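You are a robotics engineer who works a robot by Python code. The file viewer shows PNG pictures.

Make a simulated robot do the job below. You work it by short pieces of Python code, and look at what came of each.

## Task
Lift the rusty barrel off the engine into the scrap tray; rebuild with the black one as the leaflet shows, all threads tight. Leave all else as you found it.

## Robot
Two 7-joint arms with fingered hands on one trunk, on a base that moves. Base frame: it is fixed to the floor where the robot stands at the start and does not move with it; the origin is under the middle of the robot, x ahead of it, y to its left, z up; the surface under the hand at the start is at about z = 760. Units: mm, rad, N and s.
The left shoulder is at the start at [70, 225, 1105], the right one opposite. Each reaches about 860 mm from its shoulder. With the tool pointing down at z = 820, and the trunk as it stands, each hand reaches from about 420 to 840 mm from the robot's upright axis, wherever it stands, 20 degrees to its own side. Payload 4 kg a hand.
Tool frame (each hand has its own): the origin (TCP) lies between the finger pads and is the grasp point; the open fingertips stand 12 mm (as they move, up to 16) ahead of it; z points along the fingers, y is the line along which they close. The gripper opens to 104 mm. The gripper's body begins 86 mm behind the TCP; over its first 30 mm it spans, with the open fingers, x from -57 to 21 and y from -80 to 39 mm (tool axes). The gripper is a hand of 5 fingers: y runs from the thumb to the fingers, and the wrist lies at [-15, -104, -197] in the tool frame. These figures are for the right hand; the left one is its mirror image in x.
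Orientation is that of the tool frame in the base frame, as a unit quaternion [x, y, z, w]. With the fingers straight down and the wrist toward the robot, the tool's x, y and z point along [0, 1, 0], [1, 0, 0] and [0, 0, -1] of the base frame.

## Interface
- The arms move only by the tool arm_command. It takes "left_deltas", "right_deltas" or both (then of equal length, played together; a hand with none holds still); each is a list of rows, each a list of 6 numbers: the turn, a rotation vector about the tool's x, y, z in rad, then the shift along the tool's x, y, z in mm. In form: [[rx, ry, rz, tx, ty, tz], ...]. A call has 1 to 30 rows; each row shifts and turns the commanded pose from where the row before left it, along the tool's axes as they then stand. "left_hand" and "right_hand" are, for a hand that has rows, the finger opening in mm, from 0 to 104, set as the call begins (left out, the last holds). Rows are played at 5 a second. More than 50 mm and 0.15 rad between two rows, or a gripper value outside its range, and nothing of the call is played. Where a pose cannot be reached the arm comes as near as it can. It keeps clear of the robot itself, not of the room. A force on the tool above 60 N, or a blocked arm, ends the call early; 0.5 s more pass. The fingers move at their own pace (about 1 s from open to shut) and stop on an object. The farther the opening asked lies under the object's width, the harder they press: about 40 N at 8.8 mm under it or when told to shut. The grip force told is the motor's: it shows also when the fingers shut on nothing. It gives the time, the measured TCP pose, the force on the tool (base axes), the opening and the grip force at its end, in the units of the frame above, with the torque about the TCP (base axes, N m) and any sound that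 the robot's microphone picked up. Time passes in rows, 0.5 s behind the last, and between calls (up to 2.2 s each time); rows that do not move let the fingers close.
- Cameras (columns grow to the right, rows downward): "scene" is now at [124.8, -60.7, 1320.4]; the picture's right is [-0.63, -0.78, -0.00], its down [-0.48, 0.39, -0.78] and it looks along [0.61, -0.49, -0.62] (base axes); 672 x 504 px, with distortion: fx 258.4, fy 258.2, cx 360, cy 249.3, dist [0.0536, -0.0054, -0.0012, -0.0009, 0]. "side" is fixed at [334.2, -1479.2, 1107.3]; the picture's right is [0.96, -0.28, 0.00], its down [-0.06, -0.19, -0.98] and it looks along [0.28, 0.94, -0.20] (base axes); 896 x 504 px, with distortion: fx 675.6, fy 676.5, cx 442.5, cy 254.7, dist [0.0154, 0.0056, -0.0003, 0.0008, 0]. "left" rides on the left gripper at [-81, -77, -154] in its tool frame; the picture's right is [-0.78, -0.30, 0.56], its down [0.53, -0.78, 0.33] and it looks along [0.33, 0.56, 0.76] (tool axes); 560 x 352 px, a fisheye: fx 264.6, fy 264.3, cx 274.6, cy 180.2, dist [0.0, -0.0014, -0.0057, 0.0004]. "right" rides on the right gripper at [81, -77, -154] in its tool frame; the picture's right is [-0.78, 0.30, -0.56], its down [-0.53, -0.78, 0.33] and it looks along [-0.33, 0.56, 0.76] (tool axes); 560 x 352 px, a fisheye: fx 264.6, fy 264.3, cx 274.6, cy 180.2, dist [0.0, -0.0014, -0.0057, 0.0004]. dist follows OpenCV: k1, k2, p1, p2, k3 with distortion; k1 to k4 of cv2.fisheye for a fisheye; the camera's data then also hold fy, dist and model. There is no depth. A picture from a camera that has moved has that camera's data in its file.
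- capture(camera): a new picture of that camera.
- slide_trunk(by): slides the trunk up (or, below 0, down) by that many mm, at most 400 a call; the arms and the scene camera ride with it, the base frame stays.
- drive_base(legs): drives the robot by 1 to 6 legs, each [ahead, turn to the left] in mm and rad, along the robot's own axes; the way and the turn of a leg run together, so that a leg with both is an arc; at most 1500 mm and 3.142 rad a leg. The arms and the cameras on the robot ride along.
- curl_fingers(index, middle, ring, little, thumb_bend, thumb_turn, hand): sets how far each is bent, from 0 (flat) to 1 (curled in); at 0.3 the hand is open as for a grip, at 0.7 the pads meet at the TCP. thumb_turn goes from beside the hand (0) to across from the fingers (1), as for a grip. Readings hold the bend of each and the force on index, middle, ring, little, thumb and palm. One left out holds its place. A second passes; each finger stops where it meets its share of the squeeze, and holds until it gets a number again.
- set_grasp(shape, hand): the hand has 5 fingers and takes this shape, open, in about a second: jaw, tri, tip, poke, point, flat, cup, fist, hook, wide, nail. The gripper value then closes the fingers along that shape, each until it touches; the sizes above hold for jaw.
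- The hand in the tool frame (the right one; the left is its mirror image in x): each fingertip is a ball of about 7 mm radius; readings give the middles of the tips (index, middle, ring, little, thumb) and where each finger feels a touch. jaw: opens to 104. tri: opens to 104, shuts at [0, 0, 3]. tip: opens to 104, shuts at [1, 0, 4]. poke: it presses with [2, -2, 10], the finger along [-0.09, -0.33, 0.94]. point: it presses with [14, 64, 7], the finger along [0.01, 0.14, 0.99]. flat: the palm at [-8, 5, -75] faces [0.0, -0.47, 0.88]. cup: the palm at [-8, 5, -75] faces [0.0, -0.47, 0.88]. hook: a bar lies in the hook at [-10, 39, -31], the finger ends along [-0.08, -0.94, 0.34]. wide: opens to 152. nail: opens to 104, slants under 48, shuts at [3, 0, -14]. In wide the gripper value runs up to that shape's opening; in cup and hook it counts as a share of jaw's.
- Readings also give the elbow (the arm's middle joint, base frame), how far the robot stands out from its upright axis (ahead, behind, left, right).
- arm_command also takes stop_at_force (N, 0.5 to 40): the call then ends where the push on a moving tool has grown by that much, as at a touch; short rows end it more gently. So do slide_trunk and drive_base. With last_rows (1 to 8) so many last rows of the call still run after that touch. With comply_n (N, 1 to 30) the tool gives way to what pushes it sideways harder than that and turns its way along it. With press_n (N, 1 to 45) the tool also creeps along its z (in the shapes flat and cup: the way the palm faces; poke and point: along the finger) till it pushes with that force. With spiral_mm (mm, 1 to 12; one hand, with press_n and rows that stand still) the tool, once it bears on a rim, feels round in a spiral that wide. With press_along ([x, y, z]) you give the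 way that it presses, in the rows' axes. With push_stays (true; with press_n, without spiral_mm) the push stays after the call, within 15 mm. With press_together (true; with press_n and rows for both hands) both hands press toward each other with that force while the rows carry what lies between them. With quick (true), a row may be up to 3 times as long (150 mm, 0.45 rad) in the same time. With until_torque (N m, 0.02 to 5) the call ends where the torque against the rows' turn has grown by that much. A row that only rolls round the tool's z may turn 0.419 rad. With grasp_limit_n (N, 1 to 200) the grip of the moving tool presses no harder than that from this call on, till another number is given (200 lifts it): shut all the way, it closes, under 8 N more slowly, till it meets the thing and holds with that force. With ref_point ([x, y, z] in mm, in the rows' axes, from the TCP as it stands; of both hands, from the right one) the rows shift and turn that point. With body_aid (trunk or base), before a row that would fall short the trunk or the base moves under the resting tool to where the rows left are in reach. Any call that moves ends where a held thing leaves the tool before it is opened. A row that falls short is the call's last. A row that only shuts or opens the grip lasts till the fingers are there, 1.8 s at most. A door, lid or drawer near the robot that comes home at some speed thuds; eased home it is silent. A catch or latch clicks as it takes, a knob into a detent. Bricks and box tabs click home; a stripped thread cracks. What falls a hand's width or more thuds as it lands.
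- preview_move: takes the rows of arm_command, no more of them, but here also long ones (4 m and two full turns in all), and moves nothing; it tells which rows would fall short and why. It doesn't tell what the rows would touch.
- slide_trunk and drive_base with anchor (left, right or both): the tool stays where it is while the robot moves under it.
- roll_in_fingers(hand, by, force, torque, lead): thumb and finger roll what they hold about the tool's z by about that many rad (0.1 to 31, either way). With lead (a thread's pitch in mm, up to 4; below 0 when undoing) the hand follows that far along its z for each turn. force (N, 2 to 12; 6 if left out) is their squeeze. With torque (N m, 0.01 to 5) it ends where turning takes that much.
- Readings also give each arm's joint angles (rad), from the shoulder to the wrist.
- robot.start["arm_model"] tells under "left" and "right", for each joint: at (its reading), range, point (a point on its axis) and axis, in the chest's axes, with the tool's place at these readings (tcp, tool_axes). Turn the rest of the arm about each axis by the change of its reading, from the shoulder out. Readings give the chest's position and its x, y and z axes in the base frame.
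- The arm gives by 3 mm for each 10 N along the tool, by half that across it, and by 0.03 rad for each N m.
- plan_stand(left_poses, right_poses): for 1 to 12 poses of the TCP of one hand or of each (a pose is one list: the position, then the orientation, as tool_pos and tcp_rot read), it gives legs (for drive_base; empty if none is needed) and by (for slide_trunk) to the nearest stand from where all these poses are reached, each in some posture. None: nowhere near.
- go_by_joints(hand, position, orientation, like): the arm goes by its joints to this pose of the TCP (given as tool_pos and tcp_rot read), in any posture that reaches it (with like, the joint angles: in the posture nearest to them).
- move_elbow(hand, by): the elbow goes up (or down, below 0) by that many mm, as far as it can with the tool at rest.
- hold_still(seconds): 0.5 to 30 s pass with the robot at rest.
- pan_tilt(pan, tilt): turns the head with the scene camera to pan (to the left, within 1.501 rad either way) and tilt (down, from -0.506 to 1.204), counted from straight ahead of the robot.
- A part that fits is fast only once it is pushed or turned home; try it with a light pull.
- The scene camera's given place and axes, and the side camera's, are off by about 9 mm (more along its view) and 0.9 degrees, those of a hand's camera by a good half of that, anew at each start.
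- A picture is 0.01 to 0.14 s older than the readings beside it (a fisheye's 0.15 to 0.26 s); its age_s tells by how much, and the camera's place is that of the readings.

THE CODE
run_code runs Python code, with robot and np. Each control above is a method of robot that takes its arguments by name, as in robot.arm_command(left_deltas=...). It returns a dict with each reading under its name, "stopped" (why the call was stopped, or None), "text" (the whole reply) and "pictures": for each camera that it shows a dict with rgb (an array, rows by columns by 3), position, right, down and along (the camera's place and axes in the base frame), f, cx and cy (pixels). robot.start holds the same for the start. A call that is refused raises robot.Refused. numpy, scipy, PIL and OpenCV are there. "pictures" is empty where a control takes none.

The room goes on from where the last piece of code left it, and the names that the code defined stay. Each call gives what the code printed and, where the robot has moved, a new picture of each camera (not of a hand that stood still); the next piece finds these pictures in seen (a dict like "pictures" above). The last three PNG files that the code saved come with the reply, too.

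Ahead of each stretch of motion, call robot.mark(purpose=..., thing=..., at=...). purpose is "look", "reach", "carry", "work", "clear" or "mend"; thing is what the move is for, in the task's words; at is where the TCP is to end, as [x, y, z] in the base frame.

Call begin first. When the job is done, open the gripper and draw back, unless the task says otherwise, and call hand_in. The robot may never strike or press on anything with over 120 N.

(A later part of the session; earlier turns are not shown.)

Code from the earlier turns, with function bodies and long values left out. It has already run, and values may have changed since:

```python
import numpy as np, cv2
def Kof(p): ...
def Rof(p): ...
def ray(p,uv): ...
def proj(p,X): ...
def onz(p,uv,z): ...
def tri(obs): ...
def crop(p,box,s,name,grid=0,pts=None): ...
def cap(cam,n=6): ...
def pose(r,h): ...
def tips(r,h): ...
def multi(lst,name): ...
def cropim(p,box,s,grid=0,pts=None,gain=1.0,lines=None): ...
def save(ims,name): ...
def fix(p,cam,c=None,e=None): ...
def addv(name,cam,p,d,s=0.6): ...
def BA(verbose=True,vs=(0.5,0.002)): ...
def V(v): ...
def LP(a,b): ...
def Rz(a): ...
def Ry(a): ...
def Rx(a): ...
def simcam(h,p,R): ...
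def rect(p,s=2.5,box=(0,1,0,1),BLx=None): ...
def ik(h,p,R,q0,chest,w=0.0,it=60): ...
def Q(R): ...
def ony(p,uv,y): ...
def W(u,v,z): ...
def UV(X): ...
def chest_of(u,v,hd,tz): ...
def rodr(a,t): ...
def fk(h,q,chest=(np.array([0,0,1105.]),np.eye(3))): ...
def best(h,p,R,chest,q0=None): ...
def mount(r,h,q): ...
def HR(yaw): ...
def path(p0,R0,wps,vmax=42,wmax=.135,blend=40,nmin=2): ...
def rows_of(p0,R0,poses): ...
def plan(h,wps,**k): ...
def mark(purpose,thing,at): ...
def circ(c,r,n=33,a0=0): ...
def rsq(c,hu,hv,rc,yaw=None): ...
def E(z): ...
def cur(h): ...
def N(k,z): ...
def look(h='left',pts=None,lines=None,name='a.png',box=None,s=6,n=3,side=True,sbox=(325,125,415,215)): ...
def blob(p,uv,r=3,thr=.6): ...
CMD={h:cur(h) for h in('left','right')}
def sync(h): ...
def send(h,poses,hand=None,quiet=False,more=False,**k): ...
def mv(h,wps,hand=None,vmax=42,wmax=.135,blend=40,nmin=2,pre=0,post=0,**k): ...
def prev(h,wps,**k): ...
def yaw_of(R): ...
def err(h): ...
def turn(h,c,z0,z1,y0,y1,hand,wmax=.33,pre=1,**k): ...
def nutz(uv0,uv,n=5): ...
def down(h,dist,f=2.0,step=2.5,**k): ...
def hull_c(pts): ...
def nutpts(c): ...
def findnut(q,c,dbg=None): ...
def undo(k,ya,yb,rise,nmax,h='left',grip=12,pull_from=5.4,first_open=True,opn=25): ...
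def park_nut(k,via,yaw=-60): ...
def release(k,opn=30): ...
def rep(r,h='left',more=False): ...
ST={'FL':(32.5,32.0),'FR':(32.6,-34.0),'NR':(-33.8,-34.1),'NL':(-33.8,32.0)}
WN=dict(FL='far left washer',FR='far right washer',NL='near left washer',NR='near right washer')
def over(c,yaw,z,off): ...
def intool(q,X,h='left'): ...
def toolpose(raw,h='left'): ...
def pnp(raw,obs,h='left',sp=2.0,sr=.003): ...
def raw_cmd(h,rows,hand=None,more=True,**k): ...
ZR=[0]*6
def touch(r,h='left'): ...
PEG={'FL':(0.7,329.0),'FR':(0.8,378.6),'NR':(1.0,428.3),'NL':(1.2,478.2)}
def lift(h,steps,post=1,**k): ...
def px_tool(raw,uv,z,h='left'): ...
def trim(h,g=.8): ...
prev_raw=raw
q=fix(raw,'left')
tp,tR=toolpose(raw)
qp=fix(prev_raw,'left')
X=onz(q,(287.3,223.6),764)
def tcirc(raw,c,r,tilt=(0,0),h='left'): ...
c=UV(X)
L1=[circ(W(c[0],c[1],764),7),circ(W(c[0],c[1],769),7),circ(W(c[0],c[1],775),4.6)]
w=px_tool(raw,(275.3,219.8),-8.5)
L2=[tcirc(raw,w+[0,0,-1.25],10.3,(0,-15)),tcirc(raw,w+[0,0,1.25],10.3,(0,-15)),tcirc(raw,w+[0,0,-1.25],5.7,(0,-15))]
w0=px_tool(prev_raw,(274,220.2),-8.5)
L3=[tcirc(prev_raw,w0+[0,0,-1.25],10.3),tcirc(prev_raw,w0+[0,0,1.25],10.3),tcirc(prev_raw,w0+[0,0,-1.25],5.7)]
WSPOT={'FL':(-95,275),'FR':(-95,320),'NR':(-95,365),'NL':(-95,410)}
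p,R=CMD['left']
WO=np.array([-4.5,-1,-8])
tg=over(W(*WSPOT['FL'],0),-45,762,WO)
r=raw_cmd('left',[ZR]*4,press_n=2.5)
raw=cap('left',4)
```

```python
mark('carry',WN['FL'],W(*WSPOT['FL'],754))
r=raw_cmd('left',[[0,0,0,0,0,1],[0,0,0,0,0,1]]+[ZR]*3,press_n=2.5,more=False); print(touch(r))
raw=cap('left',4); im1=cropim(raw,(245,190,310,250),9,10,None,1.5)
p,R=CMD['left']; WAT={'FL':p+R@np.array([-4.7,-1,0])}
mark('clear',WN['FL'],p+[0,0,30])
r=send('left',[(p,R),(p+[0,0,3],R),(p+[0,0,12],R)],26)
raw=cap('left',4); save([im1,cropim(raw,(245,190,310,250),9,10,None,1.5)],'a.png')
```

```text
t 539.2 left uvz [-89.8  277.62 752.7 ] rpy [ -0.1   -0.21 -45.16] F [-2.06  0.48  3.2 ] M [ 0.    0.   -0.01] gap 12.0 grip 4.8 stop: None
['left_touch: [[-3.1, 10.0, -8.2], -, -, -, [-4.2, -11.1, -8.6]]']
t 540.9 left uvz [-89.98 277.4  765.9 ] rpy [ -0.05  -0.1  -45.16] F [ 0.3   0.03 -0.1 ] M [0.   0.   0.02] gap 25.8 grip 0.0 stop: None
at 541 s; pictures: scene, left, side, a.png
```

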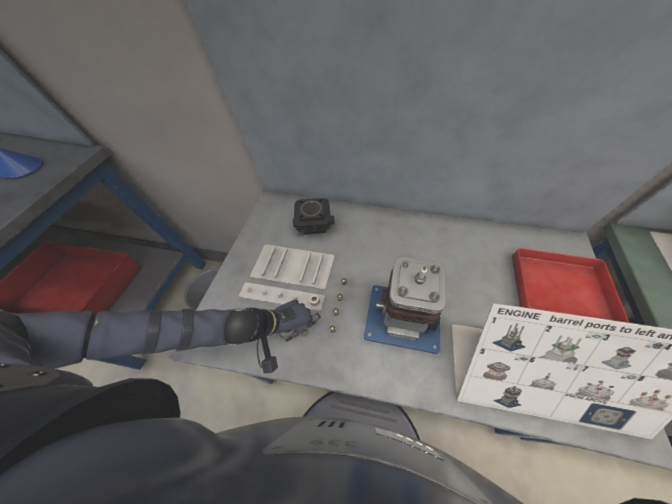

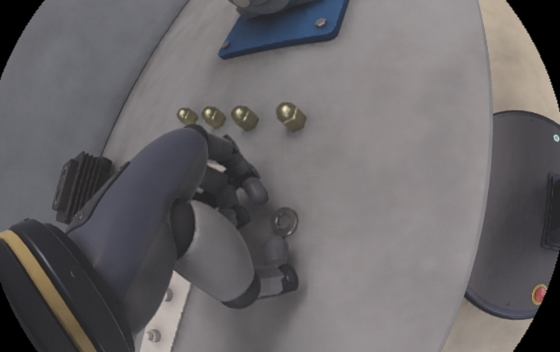

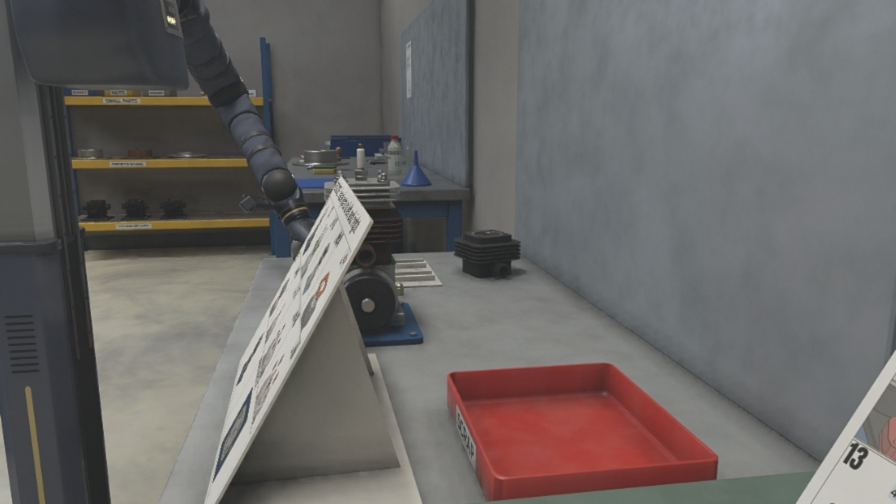

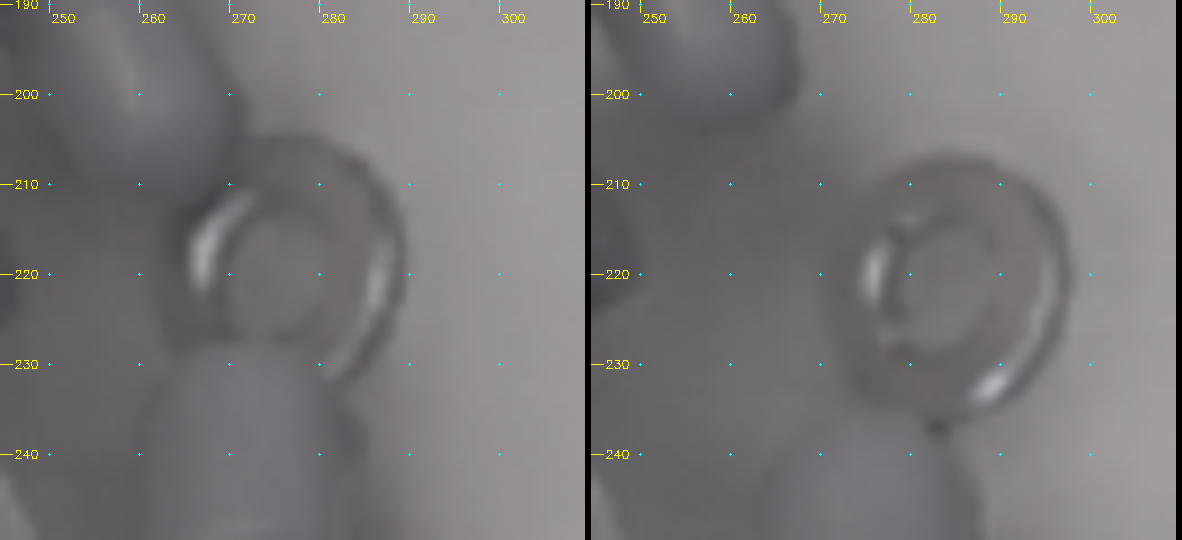

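```python
NOFF=np.array([-2.9,-.7,0])
def nail_pick(c,check=True):
    p,R=cur('left'); d=R.T@(np.r_[c[:2],p[2]]-p)-NOFF; print('shift',d)
    assert np.hypot(*d[:2])<4
    r=raw_cmd('left',[[0,0,0,d[0],d[1],1.5]]+[ZR]*4,press_n=3,more=False); print(r['left_finger forces'],touch(r))
    if r['left_ft_force'][2]<1.5:
        r=raw_cmd('left',[ZR]*3,press_n=3,more=False); print(touch(r))
    r=raw_cmd('left',[ZR]*4,hand=0,grasp_limit_n=5,press_n=3,more=False); print(r['left_finger forces'],touch(r))
    return r
p,R=CMD['left']; k='FR'; mark('reach',WN[k],W(*ST[k],999))
tg=over(W(*ST[k],0),-135,1004,NOFF)
wps=[(p+[0,0,120],R),(W(20,170,1075),HR(-95)),(W(50,-25,1082),HR(-135)),(np.r_[tg[0][:2],1045],tg[1]),tg]
r=mv('left',wps,hand=24,blend=35,post=2,more=True)
q=look(box=(220,170,330,280),s=6,sbox=(345,140,415,200),lines=[circ(W(*ST[k],1008.5),10.3)])
```

```text
t 545.2 left uvz [  33.84  -36.71 1001.1 ] rpy [  -0.08    0.22 -134.88] F [ 0.29  0.13 -0.6 ] M [-0.03  0.01  0.02] gap 24.9 grip 0.1 stop: None
    ff [0.1, 0.0, 0.1, 0.0, 0.0, 0.0] tips [-1.7, 19.9, -13.0] [-1.9, -20.1, -15.2] q [1.243, 0.089, -1.492, 1.234, 1.864, -1.302, -1.306] elbow [ -23.34  300.75 1223.8 ] chest z 1330.4 ['of: [1.222, -3.84]']
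at 545 s; pictures: scene, left, side, a.png
```

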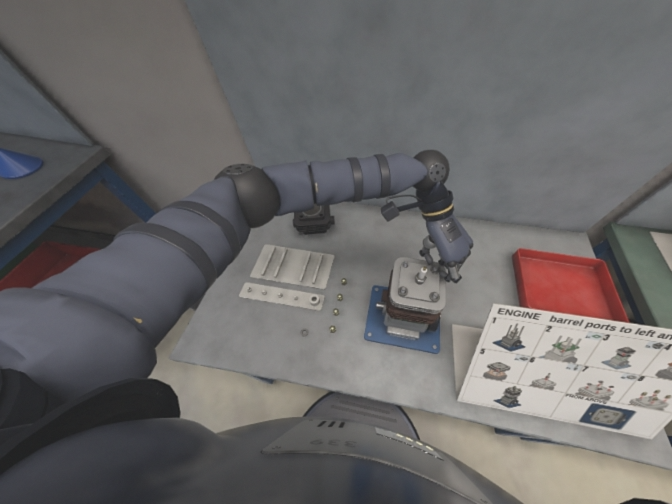

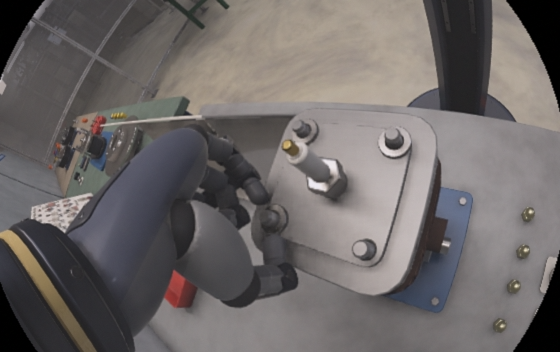

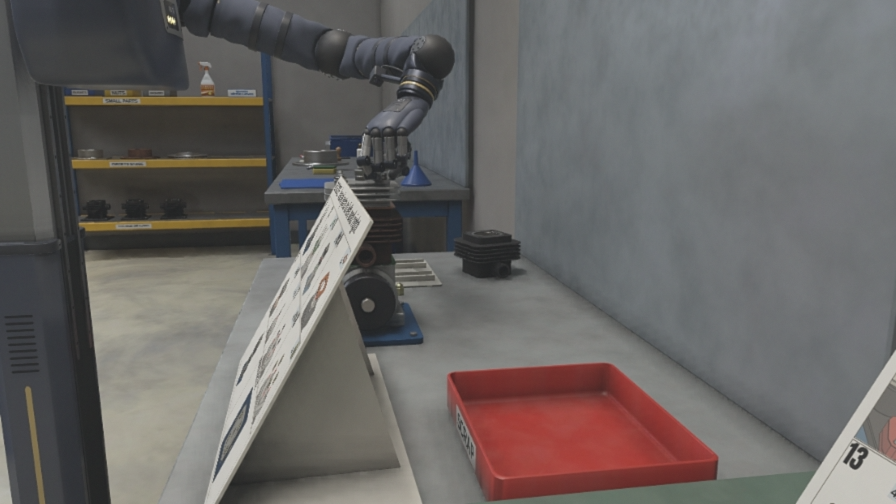

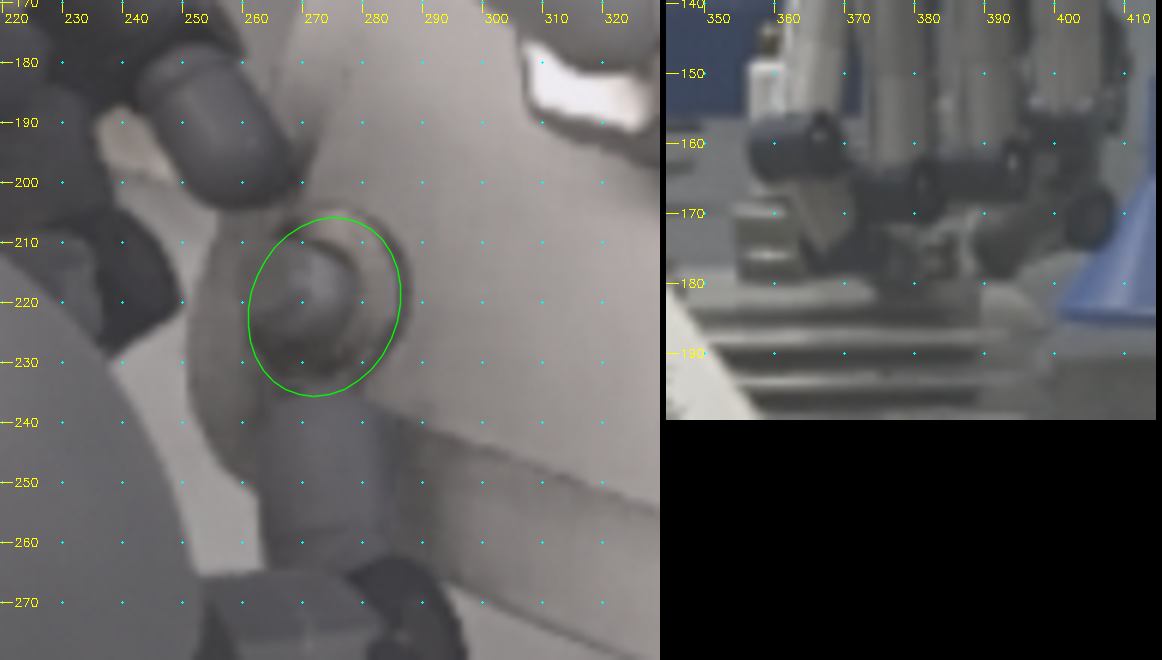

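```python
r=nail_pick(W(32.6,-34.4,0))
mark('carry',WN[k],W(*WSPOT[k],753))
r=lift('left',[3,6,8,8,8],post=0); print(touch(r))
raw=cap('left',2); save(cropim(raw,(235,180,320,260),7,10,None,1.4),'a.png')
```

```text
shift [0.12 0.45 0.01]
t 546.3 left uvz [ 34.02 -36.49 998.5 ] rpy [  -0.04    0.11 -134.99] F [-0.36  0.56  3.4 ] M [-0.03  0.04 -0.01] gap 25.0 grip 0.2 stop: None
[3.1, 0.0, 0.1, 0.0, 0.0, 0.1] ['left_touch: [[-6.0, 14.9, -6.9], -, -, -, -]']
t 548.0 left uvz [  34.01  -38.2  1000.6 ] rpy [  -0.04    0.11 -134.88] F [ 1.05 -2.2   2.7 ] M [-0.    0.02 -0.02] gap 10.9 grip 4.8 stop: None
[15.8, 0.1, 0.1, 0.0, 5.4, 0.0] ['left_touch: [[-3.8, 9.6, -8.3], -, -, -, [-3.8, -11.2, -7.1]]']
t 549.4 left uvz [  35.42  -37.34 1030.6 ] rpy [  -0.04    0.11 -134.88] F [-0.61  0.03 -0.2 ] M [-0.02 -0.01 -0.01] gap 9.4 grip 4.7 stop: None
['left_touch: [[-3.1, 8.9, -8.3], -, -, -, [-3.9, -9.6, -9.5]]']
at 549 s; pictures: scene, left, side, a.png
```

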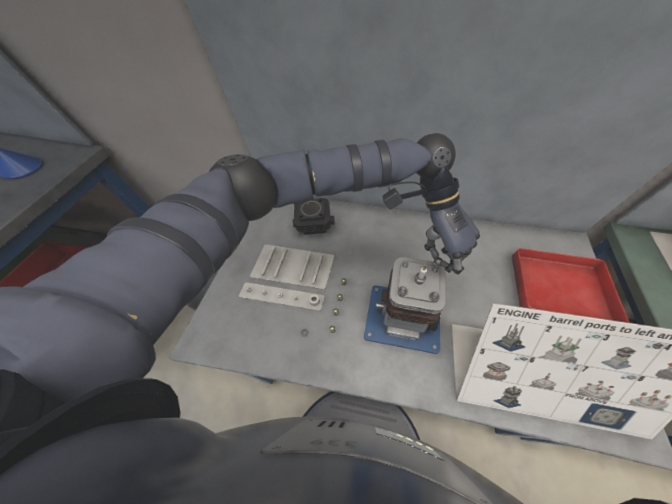

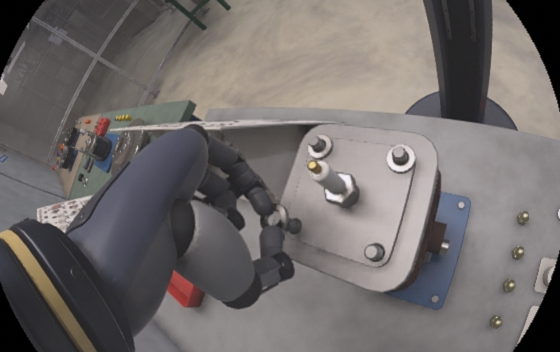

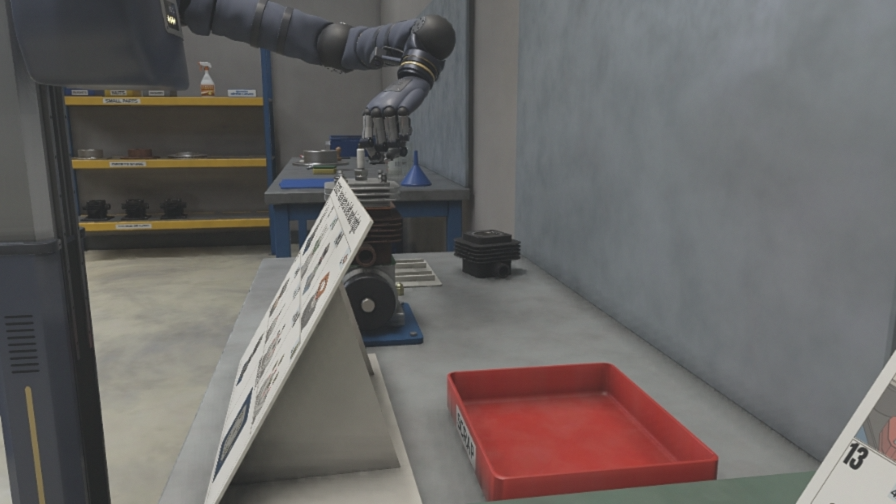

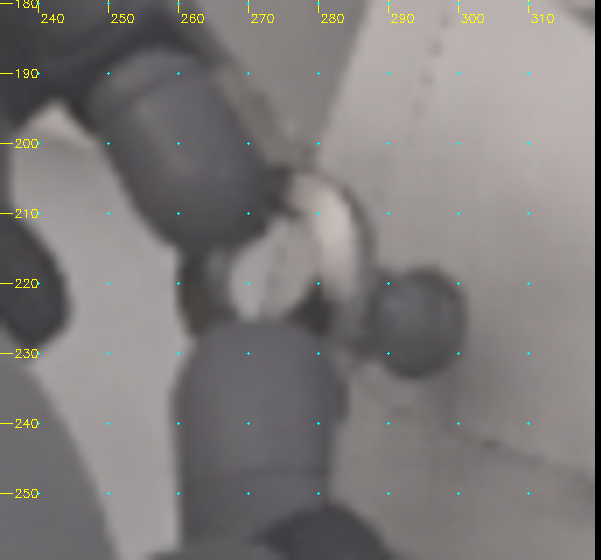

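```python
def park_washer(k,via):
    p,R=CMD['left']; WO=np.array([-4,-1,-8]); tg=over(W(*WSPOT[k],0),-45,760,WO)
    r=mv('left',[(np.r_[p[:2],1075],R)]+via+[(np.r_[tg[0][:2],860],tg[1]),tg],blend=35,vmax=38)
    if r['stopped']: return r
    r=down('left',11,2.0,2.0); print(touch(r))
    p,R=CMD['left']; WAT[k]=p+R@np.array([-4,-1,0])
    return r
def drop_washer(k):
    p,R=CMD['left']; mark('clear',WN[k],p+[0,0,30])
    return send('left',[(p,R),(p+[0,0,3],R),(p+[0,0,12],R)],25)
r=park_washer('FR',[(W(40,150,1075),HR(-95))])
raw=cap('left',2); im1=cropim(raw,(235,180,320,260),6,10,None,1.4)
if r['left_tool_pos'][2]<757 and r['left_gripper_force']>1: r=drop_washer('FR')
raw=cap('left',2); save([im1,cropim(raw,(235,140,345,260),5,10,None,1.4)],'a.png')
```

```text
t 553.6 left uvz [-91.02 321.45 758.1 ] rpy [ -0.1    0.05 -45.06] F [ 0.27  0.33 -0.6 ] M [-0.    0.01 -0.01] gap 9.4 grip 5.0 stop: None
t 555.0 left uvz [-88.43 322.64 754.6 ] rpy [ -0.1    0.05 -45.06] F [-0.72  0.12  0.6 ] M [0.02 0.02 0.01] gap 9.7 grip 5.4 stop: stopped in row 4 (left hand): the force on the tool changed by as much as was asked; the commanded pose now li
['left_touch: [[-3.5, 8.3, -7.9], -, -, -, [-3.8, -8.7, -8.1]]']
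t 556.7 left uvz [-91.2  324.05 767.2 ] rpy [ -0.05   0.15 -45.06] F [-0.56 -0.36 -1.  ] M [-0.02  0.02  0.  ] gap 26.5 grip 0.0 stop: None
at 557 s; pictures: scene, left, side, a.png
```

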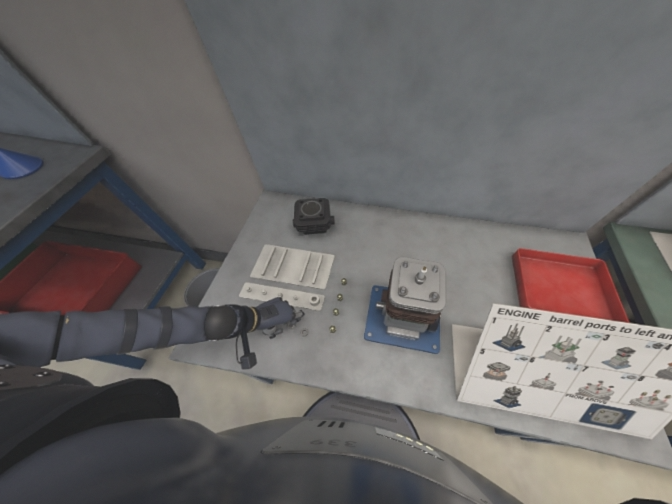

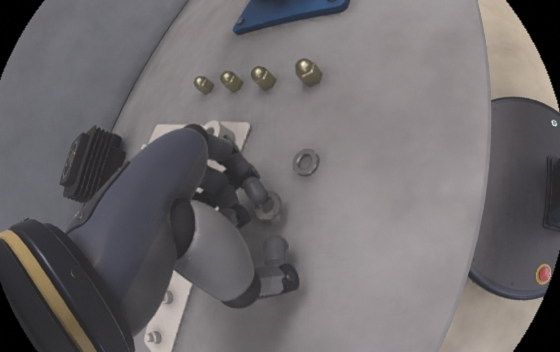

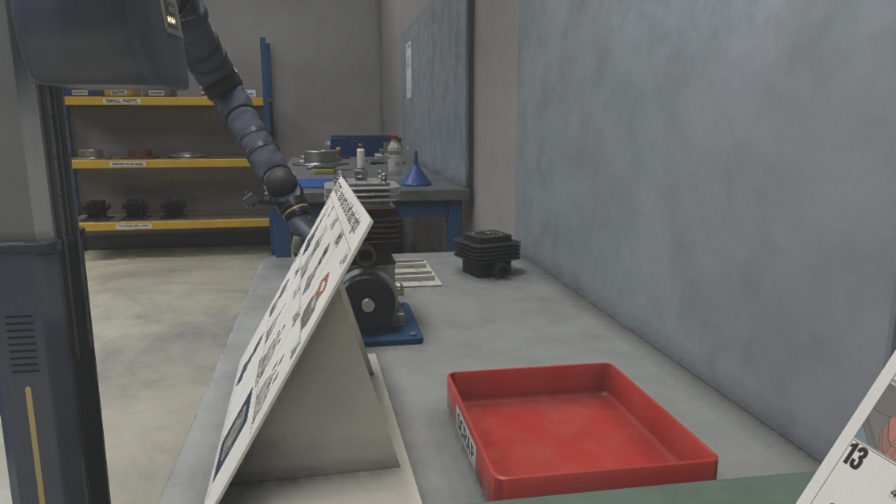

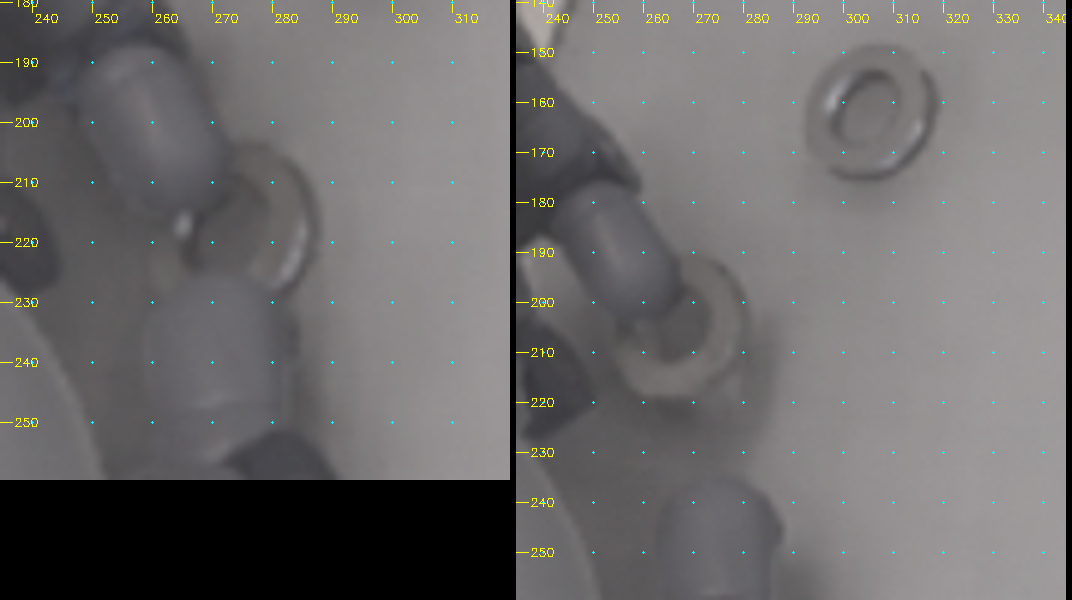

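```python
print(r['left_finger forces'],touch(r))
r=rep(robot.hold_still(seconds=0.5),more=True); print(touch(r))
raw=cap('left',6); save([cropim(raw,(235,170,305,245),10,10,None,1.5),cropim(cap('scene',6),(255,300,315,345),12,10,None,1.3)],'a.png')
```

```text
[12.3, 0.0, 0.0, 0.0, 0.1, 0.0] ['left_touch: [[-2.3, 21.8, -7.6], -, -, -, -]']
t 557.4 left uvz [-90.72 322.39 767.2 ] rpy [  0.     0.   -45.06] F [ 0.14  0.52 -0.4 ] M [-0.03  0.06 -0.02] gap 25.1 grip 0.1 stop: None
    ff [12.3, 0.1, 0.2, 0.1, 0.0, 0.0] tips [-1.9, 20.2, -13.5] [-1.7, -20.1, -15.4] q [0.274, 1.138, -1.335, 1.824, 0.161, -0.244, 0.661] elbow [-288.29  586.5  1180.6 ] chest z 1330.5 []
['left_touch: [[-1.5, 19.6, -7.7], -, -, -, -]']
at 557 s; pictures: scene, side, a.png
```

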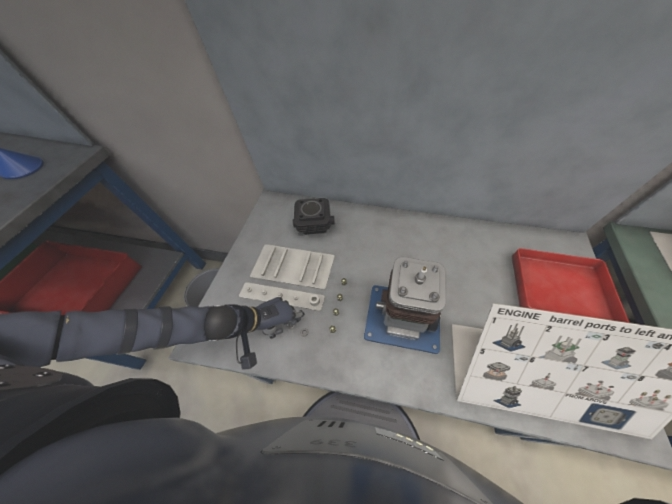

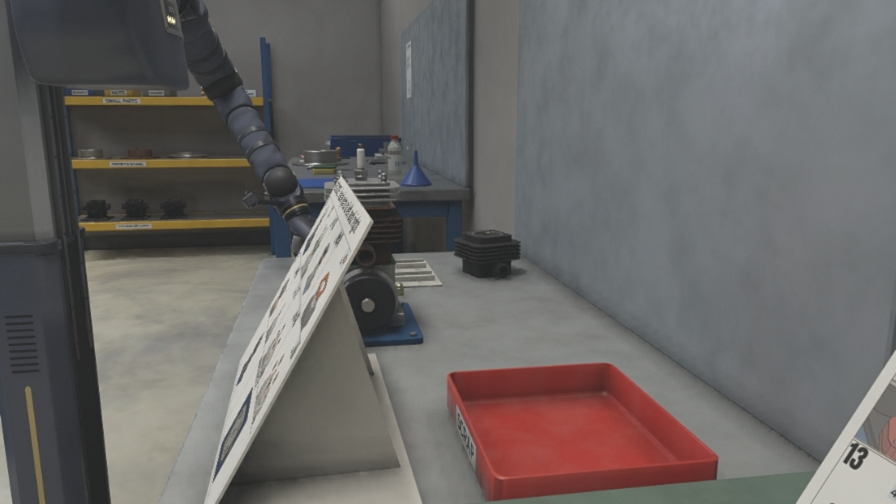

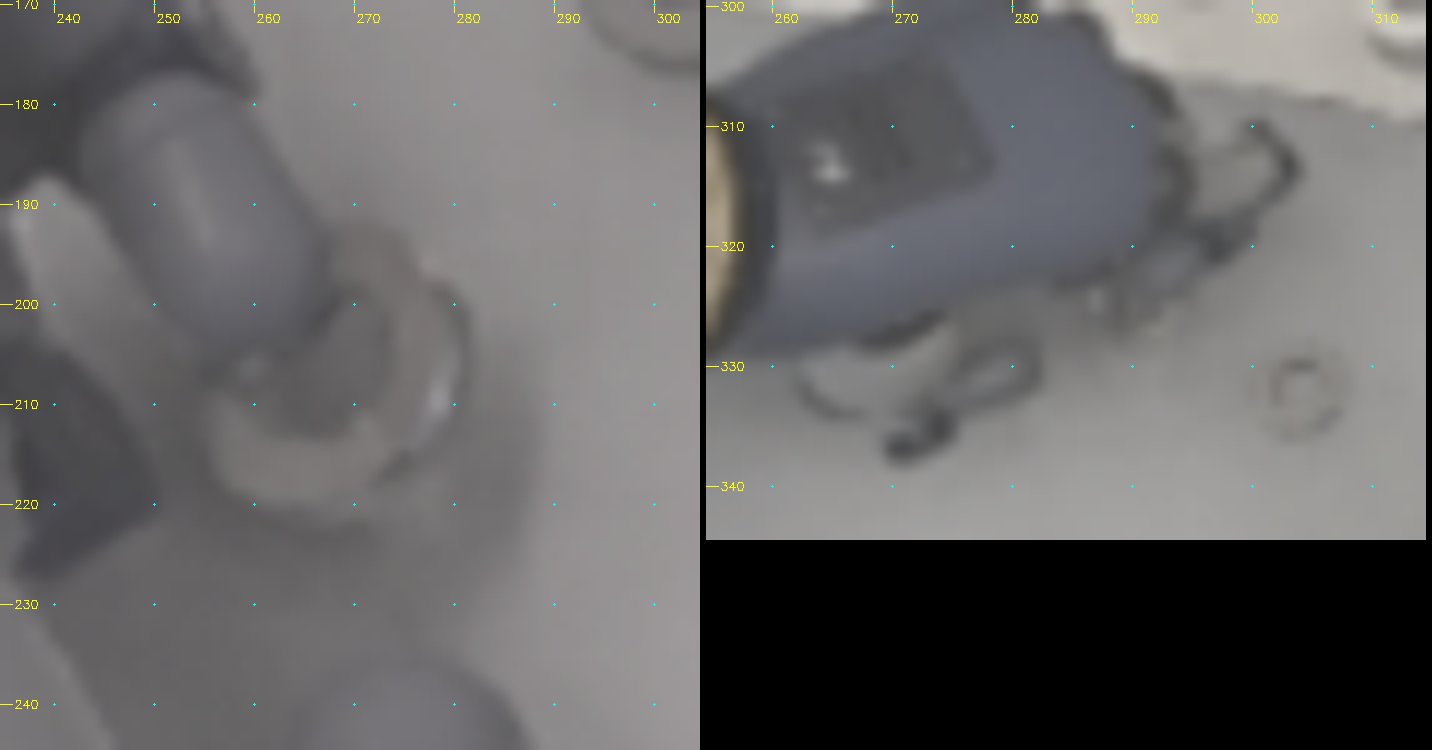

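```python
mark('mend',WN['FR'],W(*WSPOT['FR'],753))
r=raw_cmd('left',[[0,0,0,0,0,4],[0,0,0,0,0,3]]+[ZR]*7,press_n=8); print(touch(r))
raw=cap('left',3); im1=cropim(raw,(235,170,305,245),8,10,None,1.5)
save(im1,'a.png')
```

```text
t 559.7 left uvz [-89.74 323.6  753.5 ] rpy [ -0.25  -0.52 -45.16] F [-1.11  0.98 10.3 ] M [-0.17 -0.07  0.03] gap 25.1 grip 0.1 stop: None
    ff [26.7, 0.0, 0.0, 0.1, 0.0, 0.0] tips [-1.9, 20.2, -13.5] [-1.7, -20.1, -15.4] q [0.246, 1.105, -1.314, 1.768, 0.14, -0.211, 0.663] elbow [-287.47  581.76 1171.1 ] chest z 1329.1 ['f: [4.712, -2.967]']
['left_touch: [[-0.9, 18.2, -9.3], -, -, -, -]']
at 560 s; pictures: scene, left, side, a.png
```

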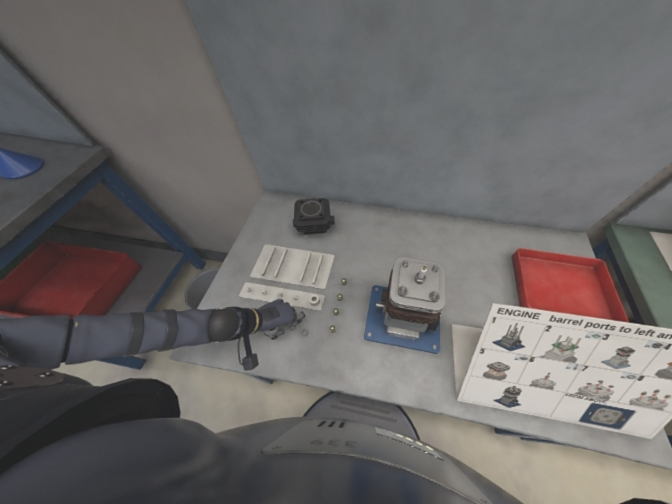

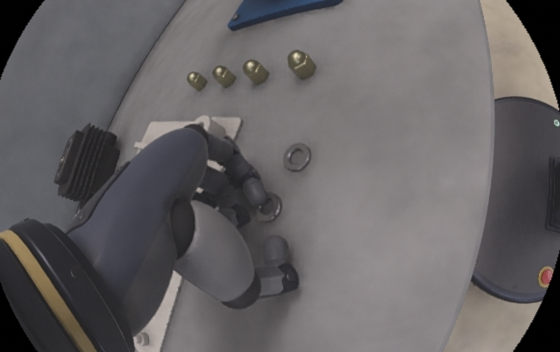

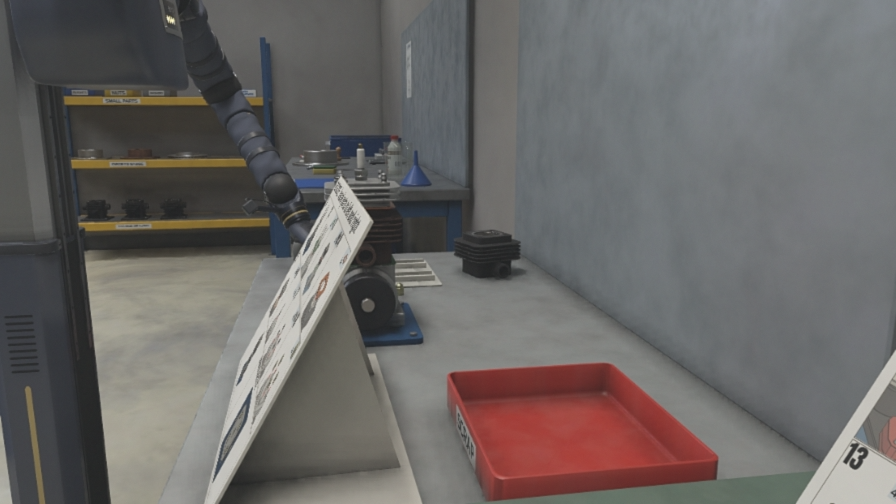

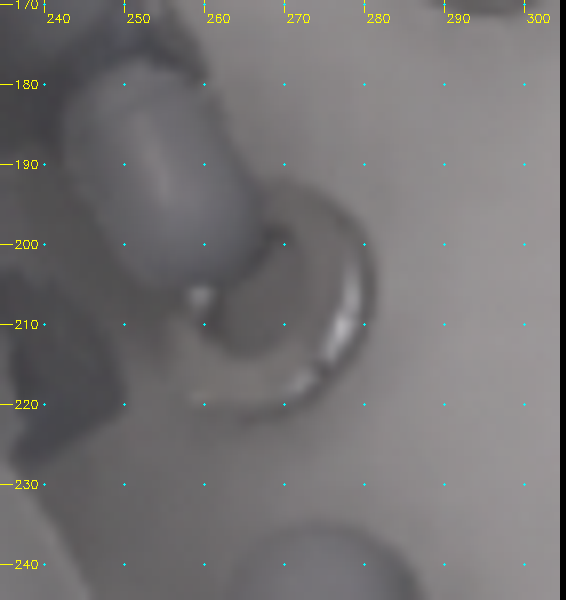

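```python
r=raw_cmd('left',[[0,0,0,0,3,0]]*3+[ZR]*2,press_n=10); print(touch(r))
raw=cap('left',3); im2=cropim(raw,(235,170,305,245),8,10,None,1.5)
save([im1,im2],'a.png')
```

```text
t 560.9 left uvz [-83.89 316.1  754.4 ] rpy [ -0.09  -0.46 -45.27] F [-2.11  1.78 10.2 ] M [-0.22 -0.11 -0.04] gap 25.4 grip 0.0 stop: None
    ff [29.2, 0.0, 0.0, 0.1, 0.0, 0.0] tips [-1.6, 20.0, -13.7] [-1.7, -20.1, -15.4] q [0.279, 1.089, -1.337, 1.766, 0.161, -0.225, 0.651] elbow [-283.36  580.11 1166.6 ] chest z 1329.1 ['f: [4.712, -2.967]']
['left_touch: [[-1.0, 19.8, -8.7], -, -, -, -]']
at 561 s; pictures: scene, left, side, a.png
```

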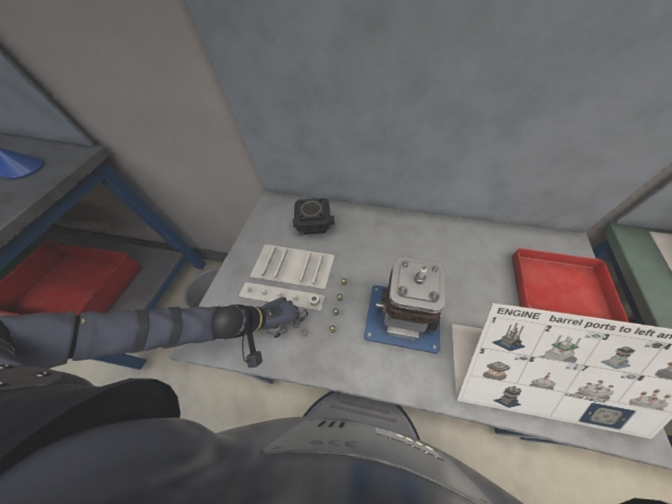

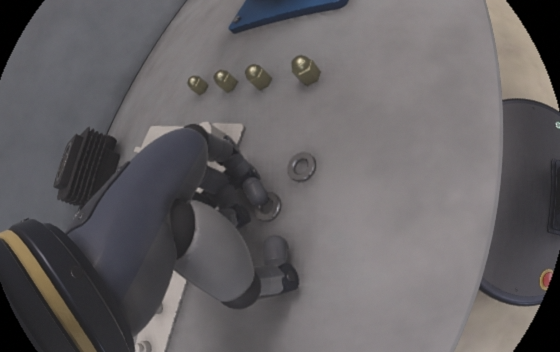

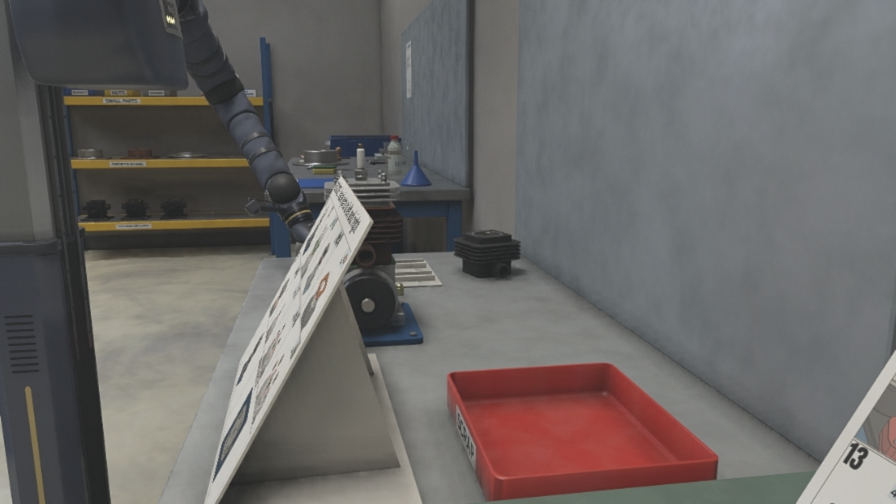

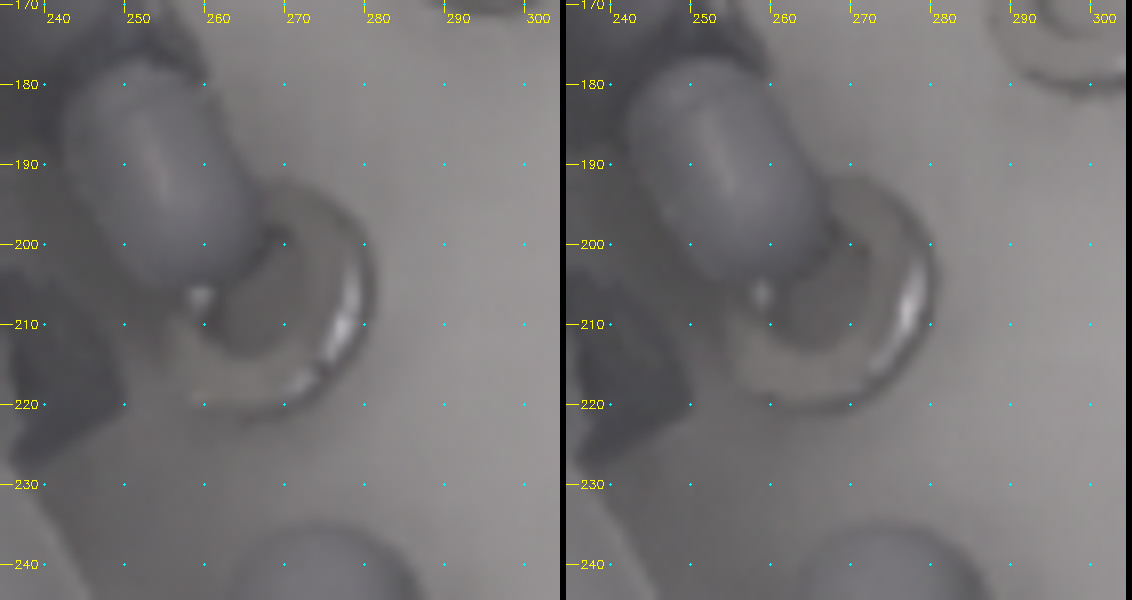

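```python
WO=px_tool(raw,(266.8,206.5),-7.5); print(WO)
mark('mend',WN['FR'],W(*PEG['FL'],765))
p,R=CMD['left']; CMD['left']=(p-[0,0,2],R)
tg=over(W(0,328.5,0),-45,777,WO)
r=mv('left',[(np.r_[p[:2],800],tg[1]),(np.r_[tg[0][:2],800],tg[1]),tg],blend=18,vmax=25,post=2,more=True); print(err('left'),touch(r))
raw=cap('left',8); q=fix(raw,'left'); tp,tR=toolpose(raw)
save([cropim(raw,(240,180,305,235),11,10,None,1.5),cropim(raw,(240,180,305,235),11,0,None,1.5,[proj(q,l) for l in [circ(W(0,328.5,764),7),circ(W(0,328.5,777),4.6),tcirc(raw,WO,10.3),tcirc(raw,WO,5.7)]])],'a.png')
```

```text
[-2.4  11.55 -7.5 ]
t 563.0 left uvz [ -5.15 339.28 774.2 ] rpy [  0.15   0.31 -45.16] F [-0.1   0.89  0.3 ] M [ 0.   -0.02  0.  ] gap 25.9 grip 0.1 stop: None
    ff [8.8, 0.0, 0.0, 0.0, 0.1, 0.1] tips [-1.6, 20.0, -13.7] [-1.7, -20.1, -15.4] q [0.728, 1.072, -1.686, 1.644, 0.651, -0.164, 0.368] elbow [-218.82  575.96 1195.7 ] chest z 1329.7 [' of: [0.0, -3.491]']
[ 1.5   1.02 -2.78] ['left_touch: [[-2.4, 19.7, -7.5], -, -, -, -]']
at 563 s; pictures: scene, left, side, a.png
```

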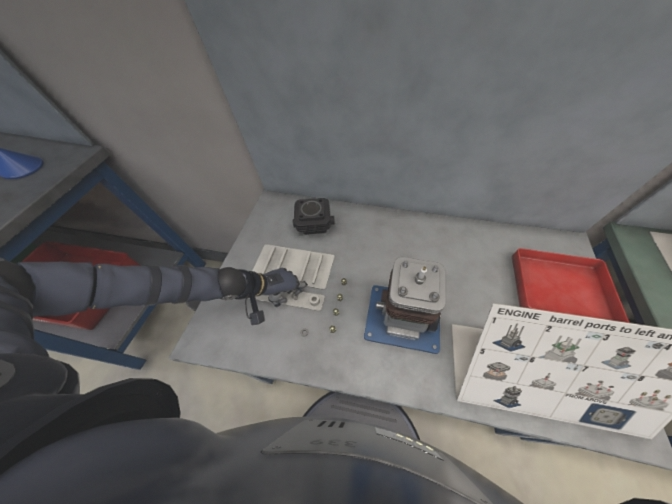

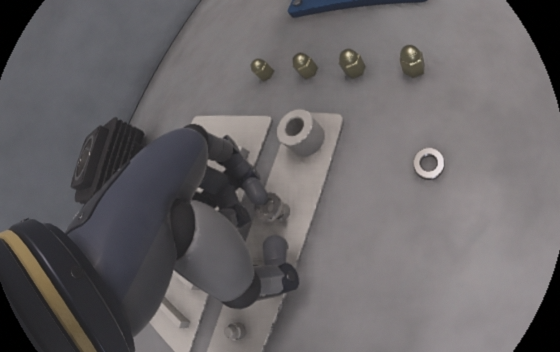

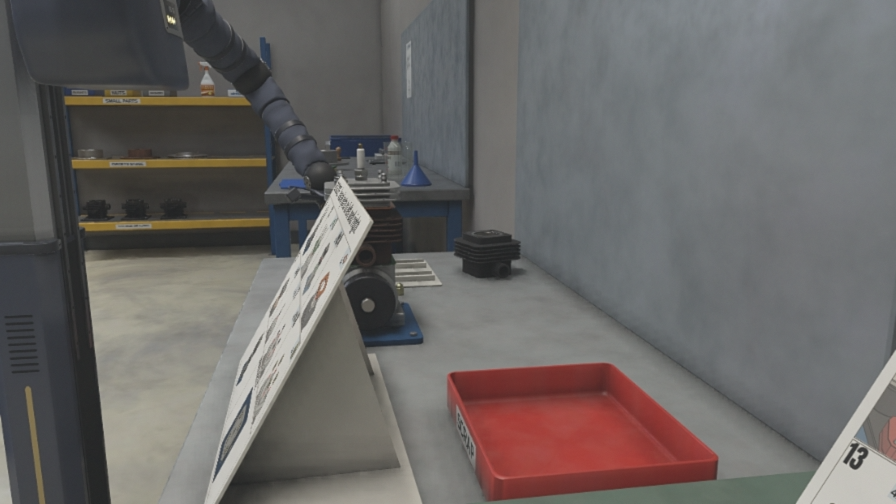

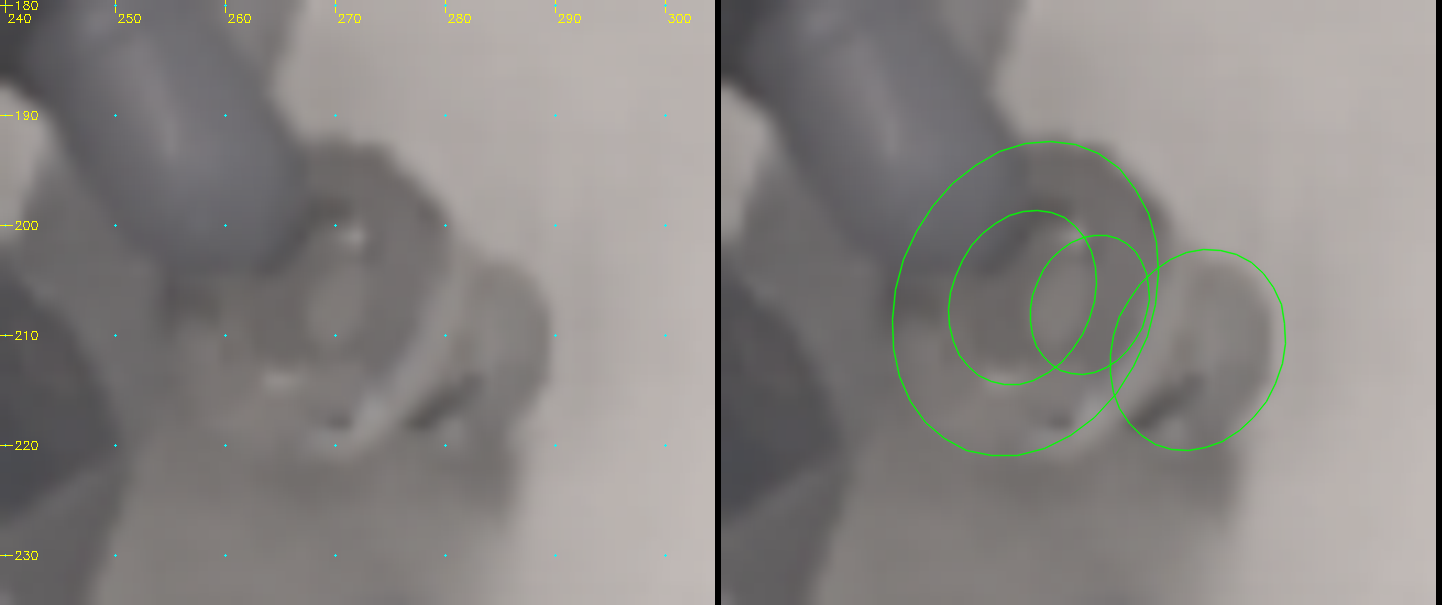

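```python
X=onz(q,(280.3,211.3),764); d=tR.T@(X-tp); print(UV(X),d,d-WO)
sync('left'); sh=(d-WO)[:2]
r=raw_cmd('left',[[0,0,0,sh[0],sh[1],0],[0,0,0,0,0,1]]+[[0,0,0,0,0,1.4]]*8+[ZR],stop_at_force=2); print(touch(r))
raw=cap('left',6); save(cropim(raw,(240,180,305,235),11,10,None,1.5),'a.png')
```

```text
[  2.05 329.07 764.  ] [-2.56 12.26 10.17] [-0.16  0.71 17.67]
t 565.6 left uvz [ -5.09 336.87 766.1 ] rpy [  0.1    0.21 -45.16] F [0.03 0.61 1.7 ] M [-0.05 -0.06  0.  ] gap 25.1 grip 0.1 stop: stopped in row 10 (left hand): the force on the tool changed by as much as was asked; the commanded pose now l
    ff [12.3, 0.1, 0.1, 0.0, 0.0, 0.1] tips [-1.9, 18.5, -13.6] [-1.7, -20.1, -15.4] q [0.703, 1.052, -1.674, 1.616, 0.639, -0.152, 0.372] elbow [-217.22  570.61 1188.4 ] chest z 1329.7 [' of: [0.0, -4.189]']
['left_touch: [[-1.4, 19.2, -7.6], -, -, -, -]']
at 566 s; pictures: scene, left, side, a.png
```

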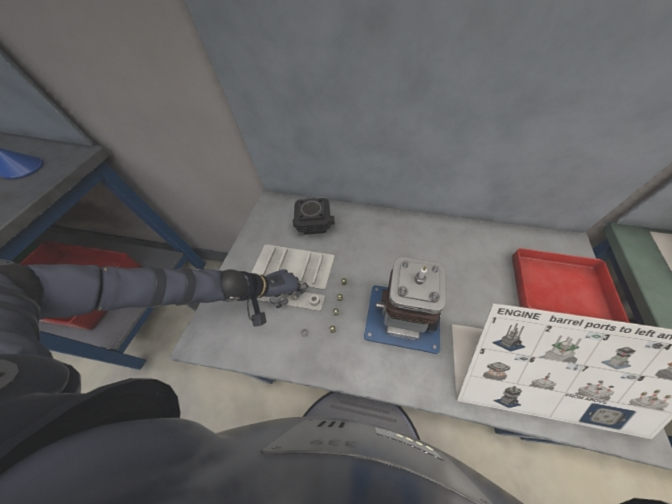

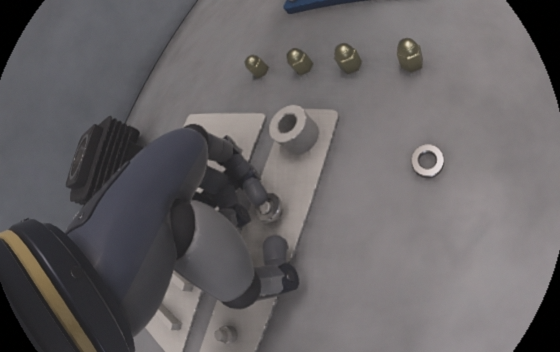

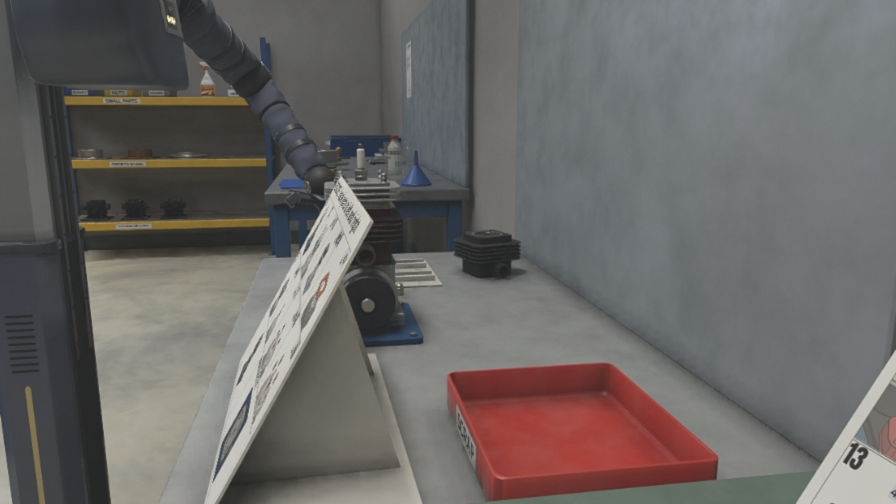

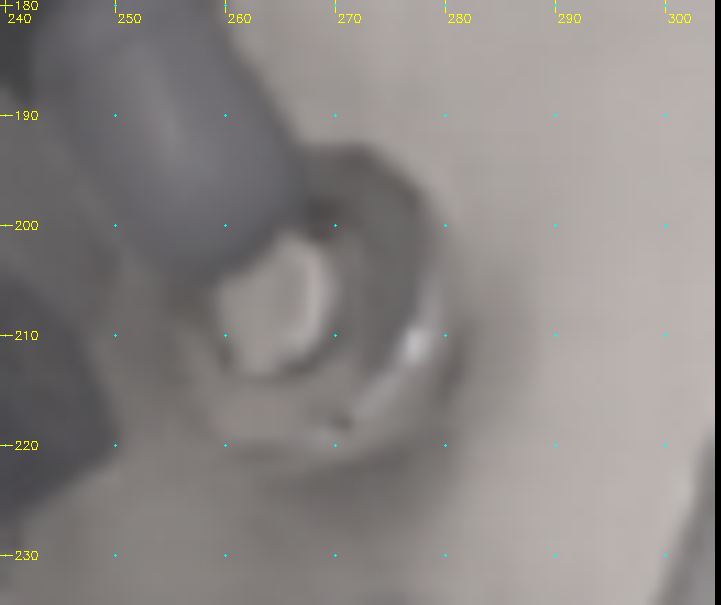

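```python
r=raw_cmd('left',[[0,0,0,0,1.5,.2]]*7+[ZR]*2); print(touch(r))
raw=cap('left',6); save(cropim(raw,(240,180,305,245),10,10,None,1.5),'a.png')
```

```text
t 567.5 left uvz [  2.5  330.97 762.9 ] rpy [  0.1    0.21 -45.16] F [-0.08  0.7   0.7 ] M [ 0.   -0.01 -0.02] gap 25.9 grip 0.0 stop: None
    ff [0.0, 0.1, 0.0, 0.2, 0.0, 0.0] tips [-1.7, 20.0, -14.4] [-1.7, -20.1, -15.4] q [0.716, 1.026, -1.679, 1.597, 0.648, -0.159, 0.37] elbow [-209.08  566.17 1189.5 ] chest z 1329.7 [' of: [0.0, -4.189]']
[]
at 568 s; pictures: scene, left, side, a.png
```

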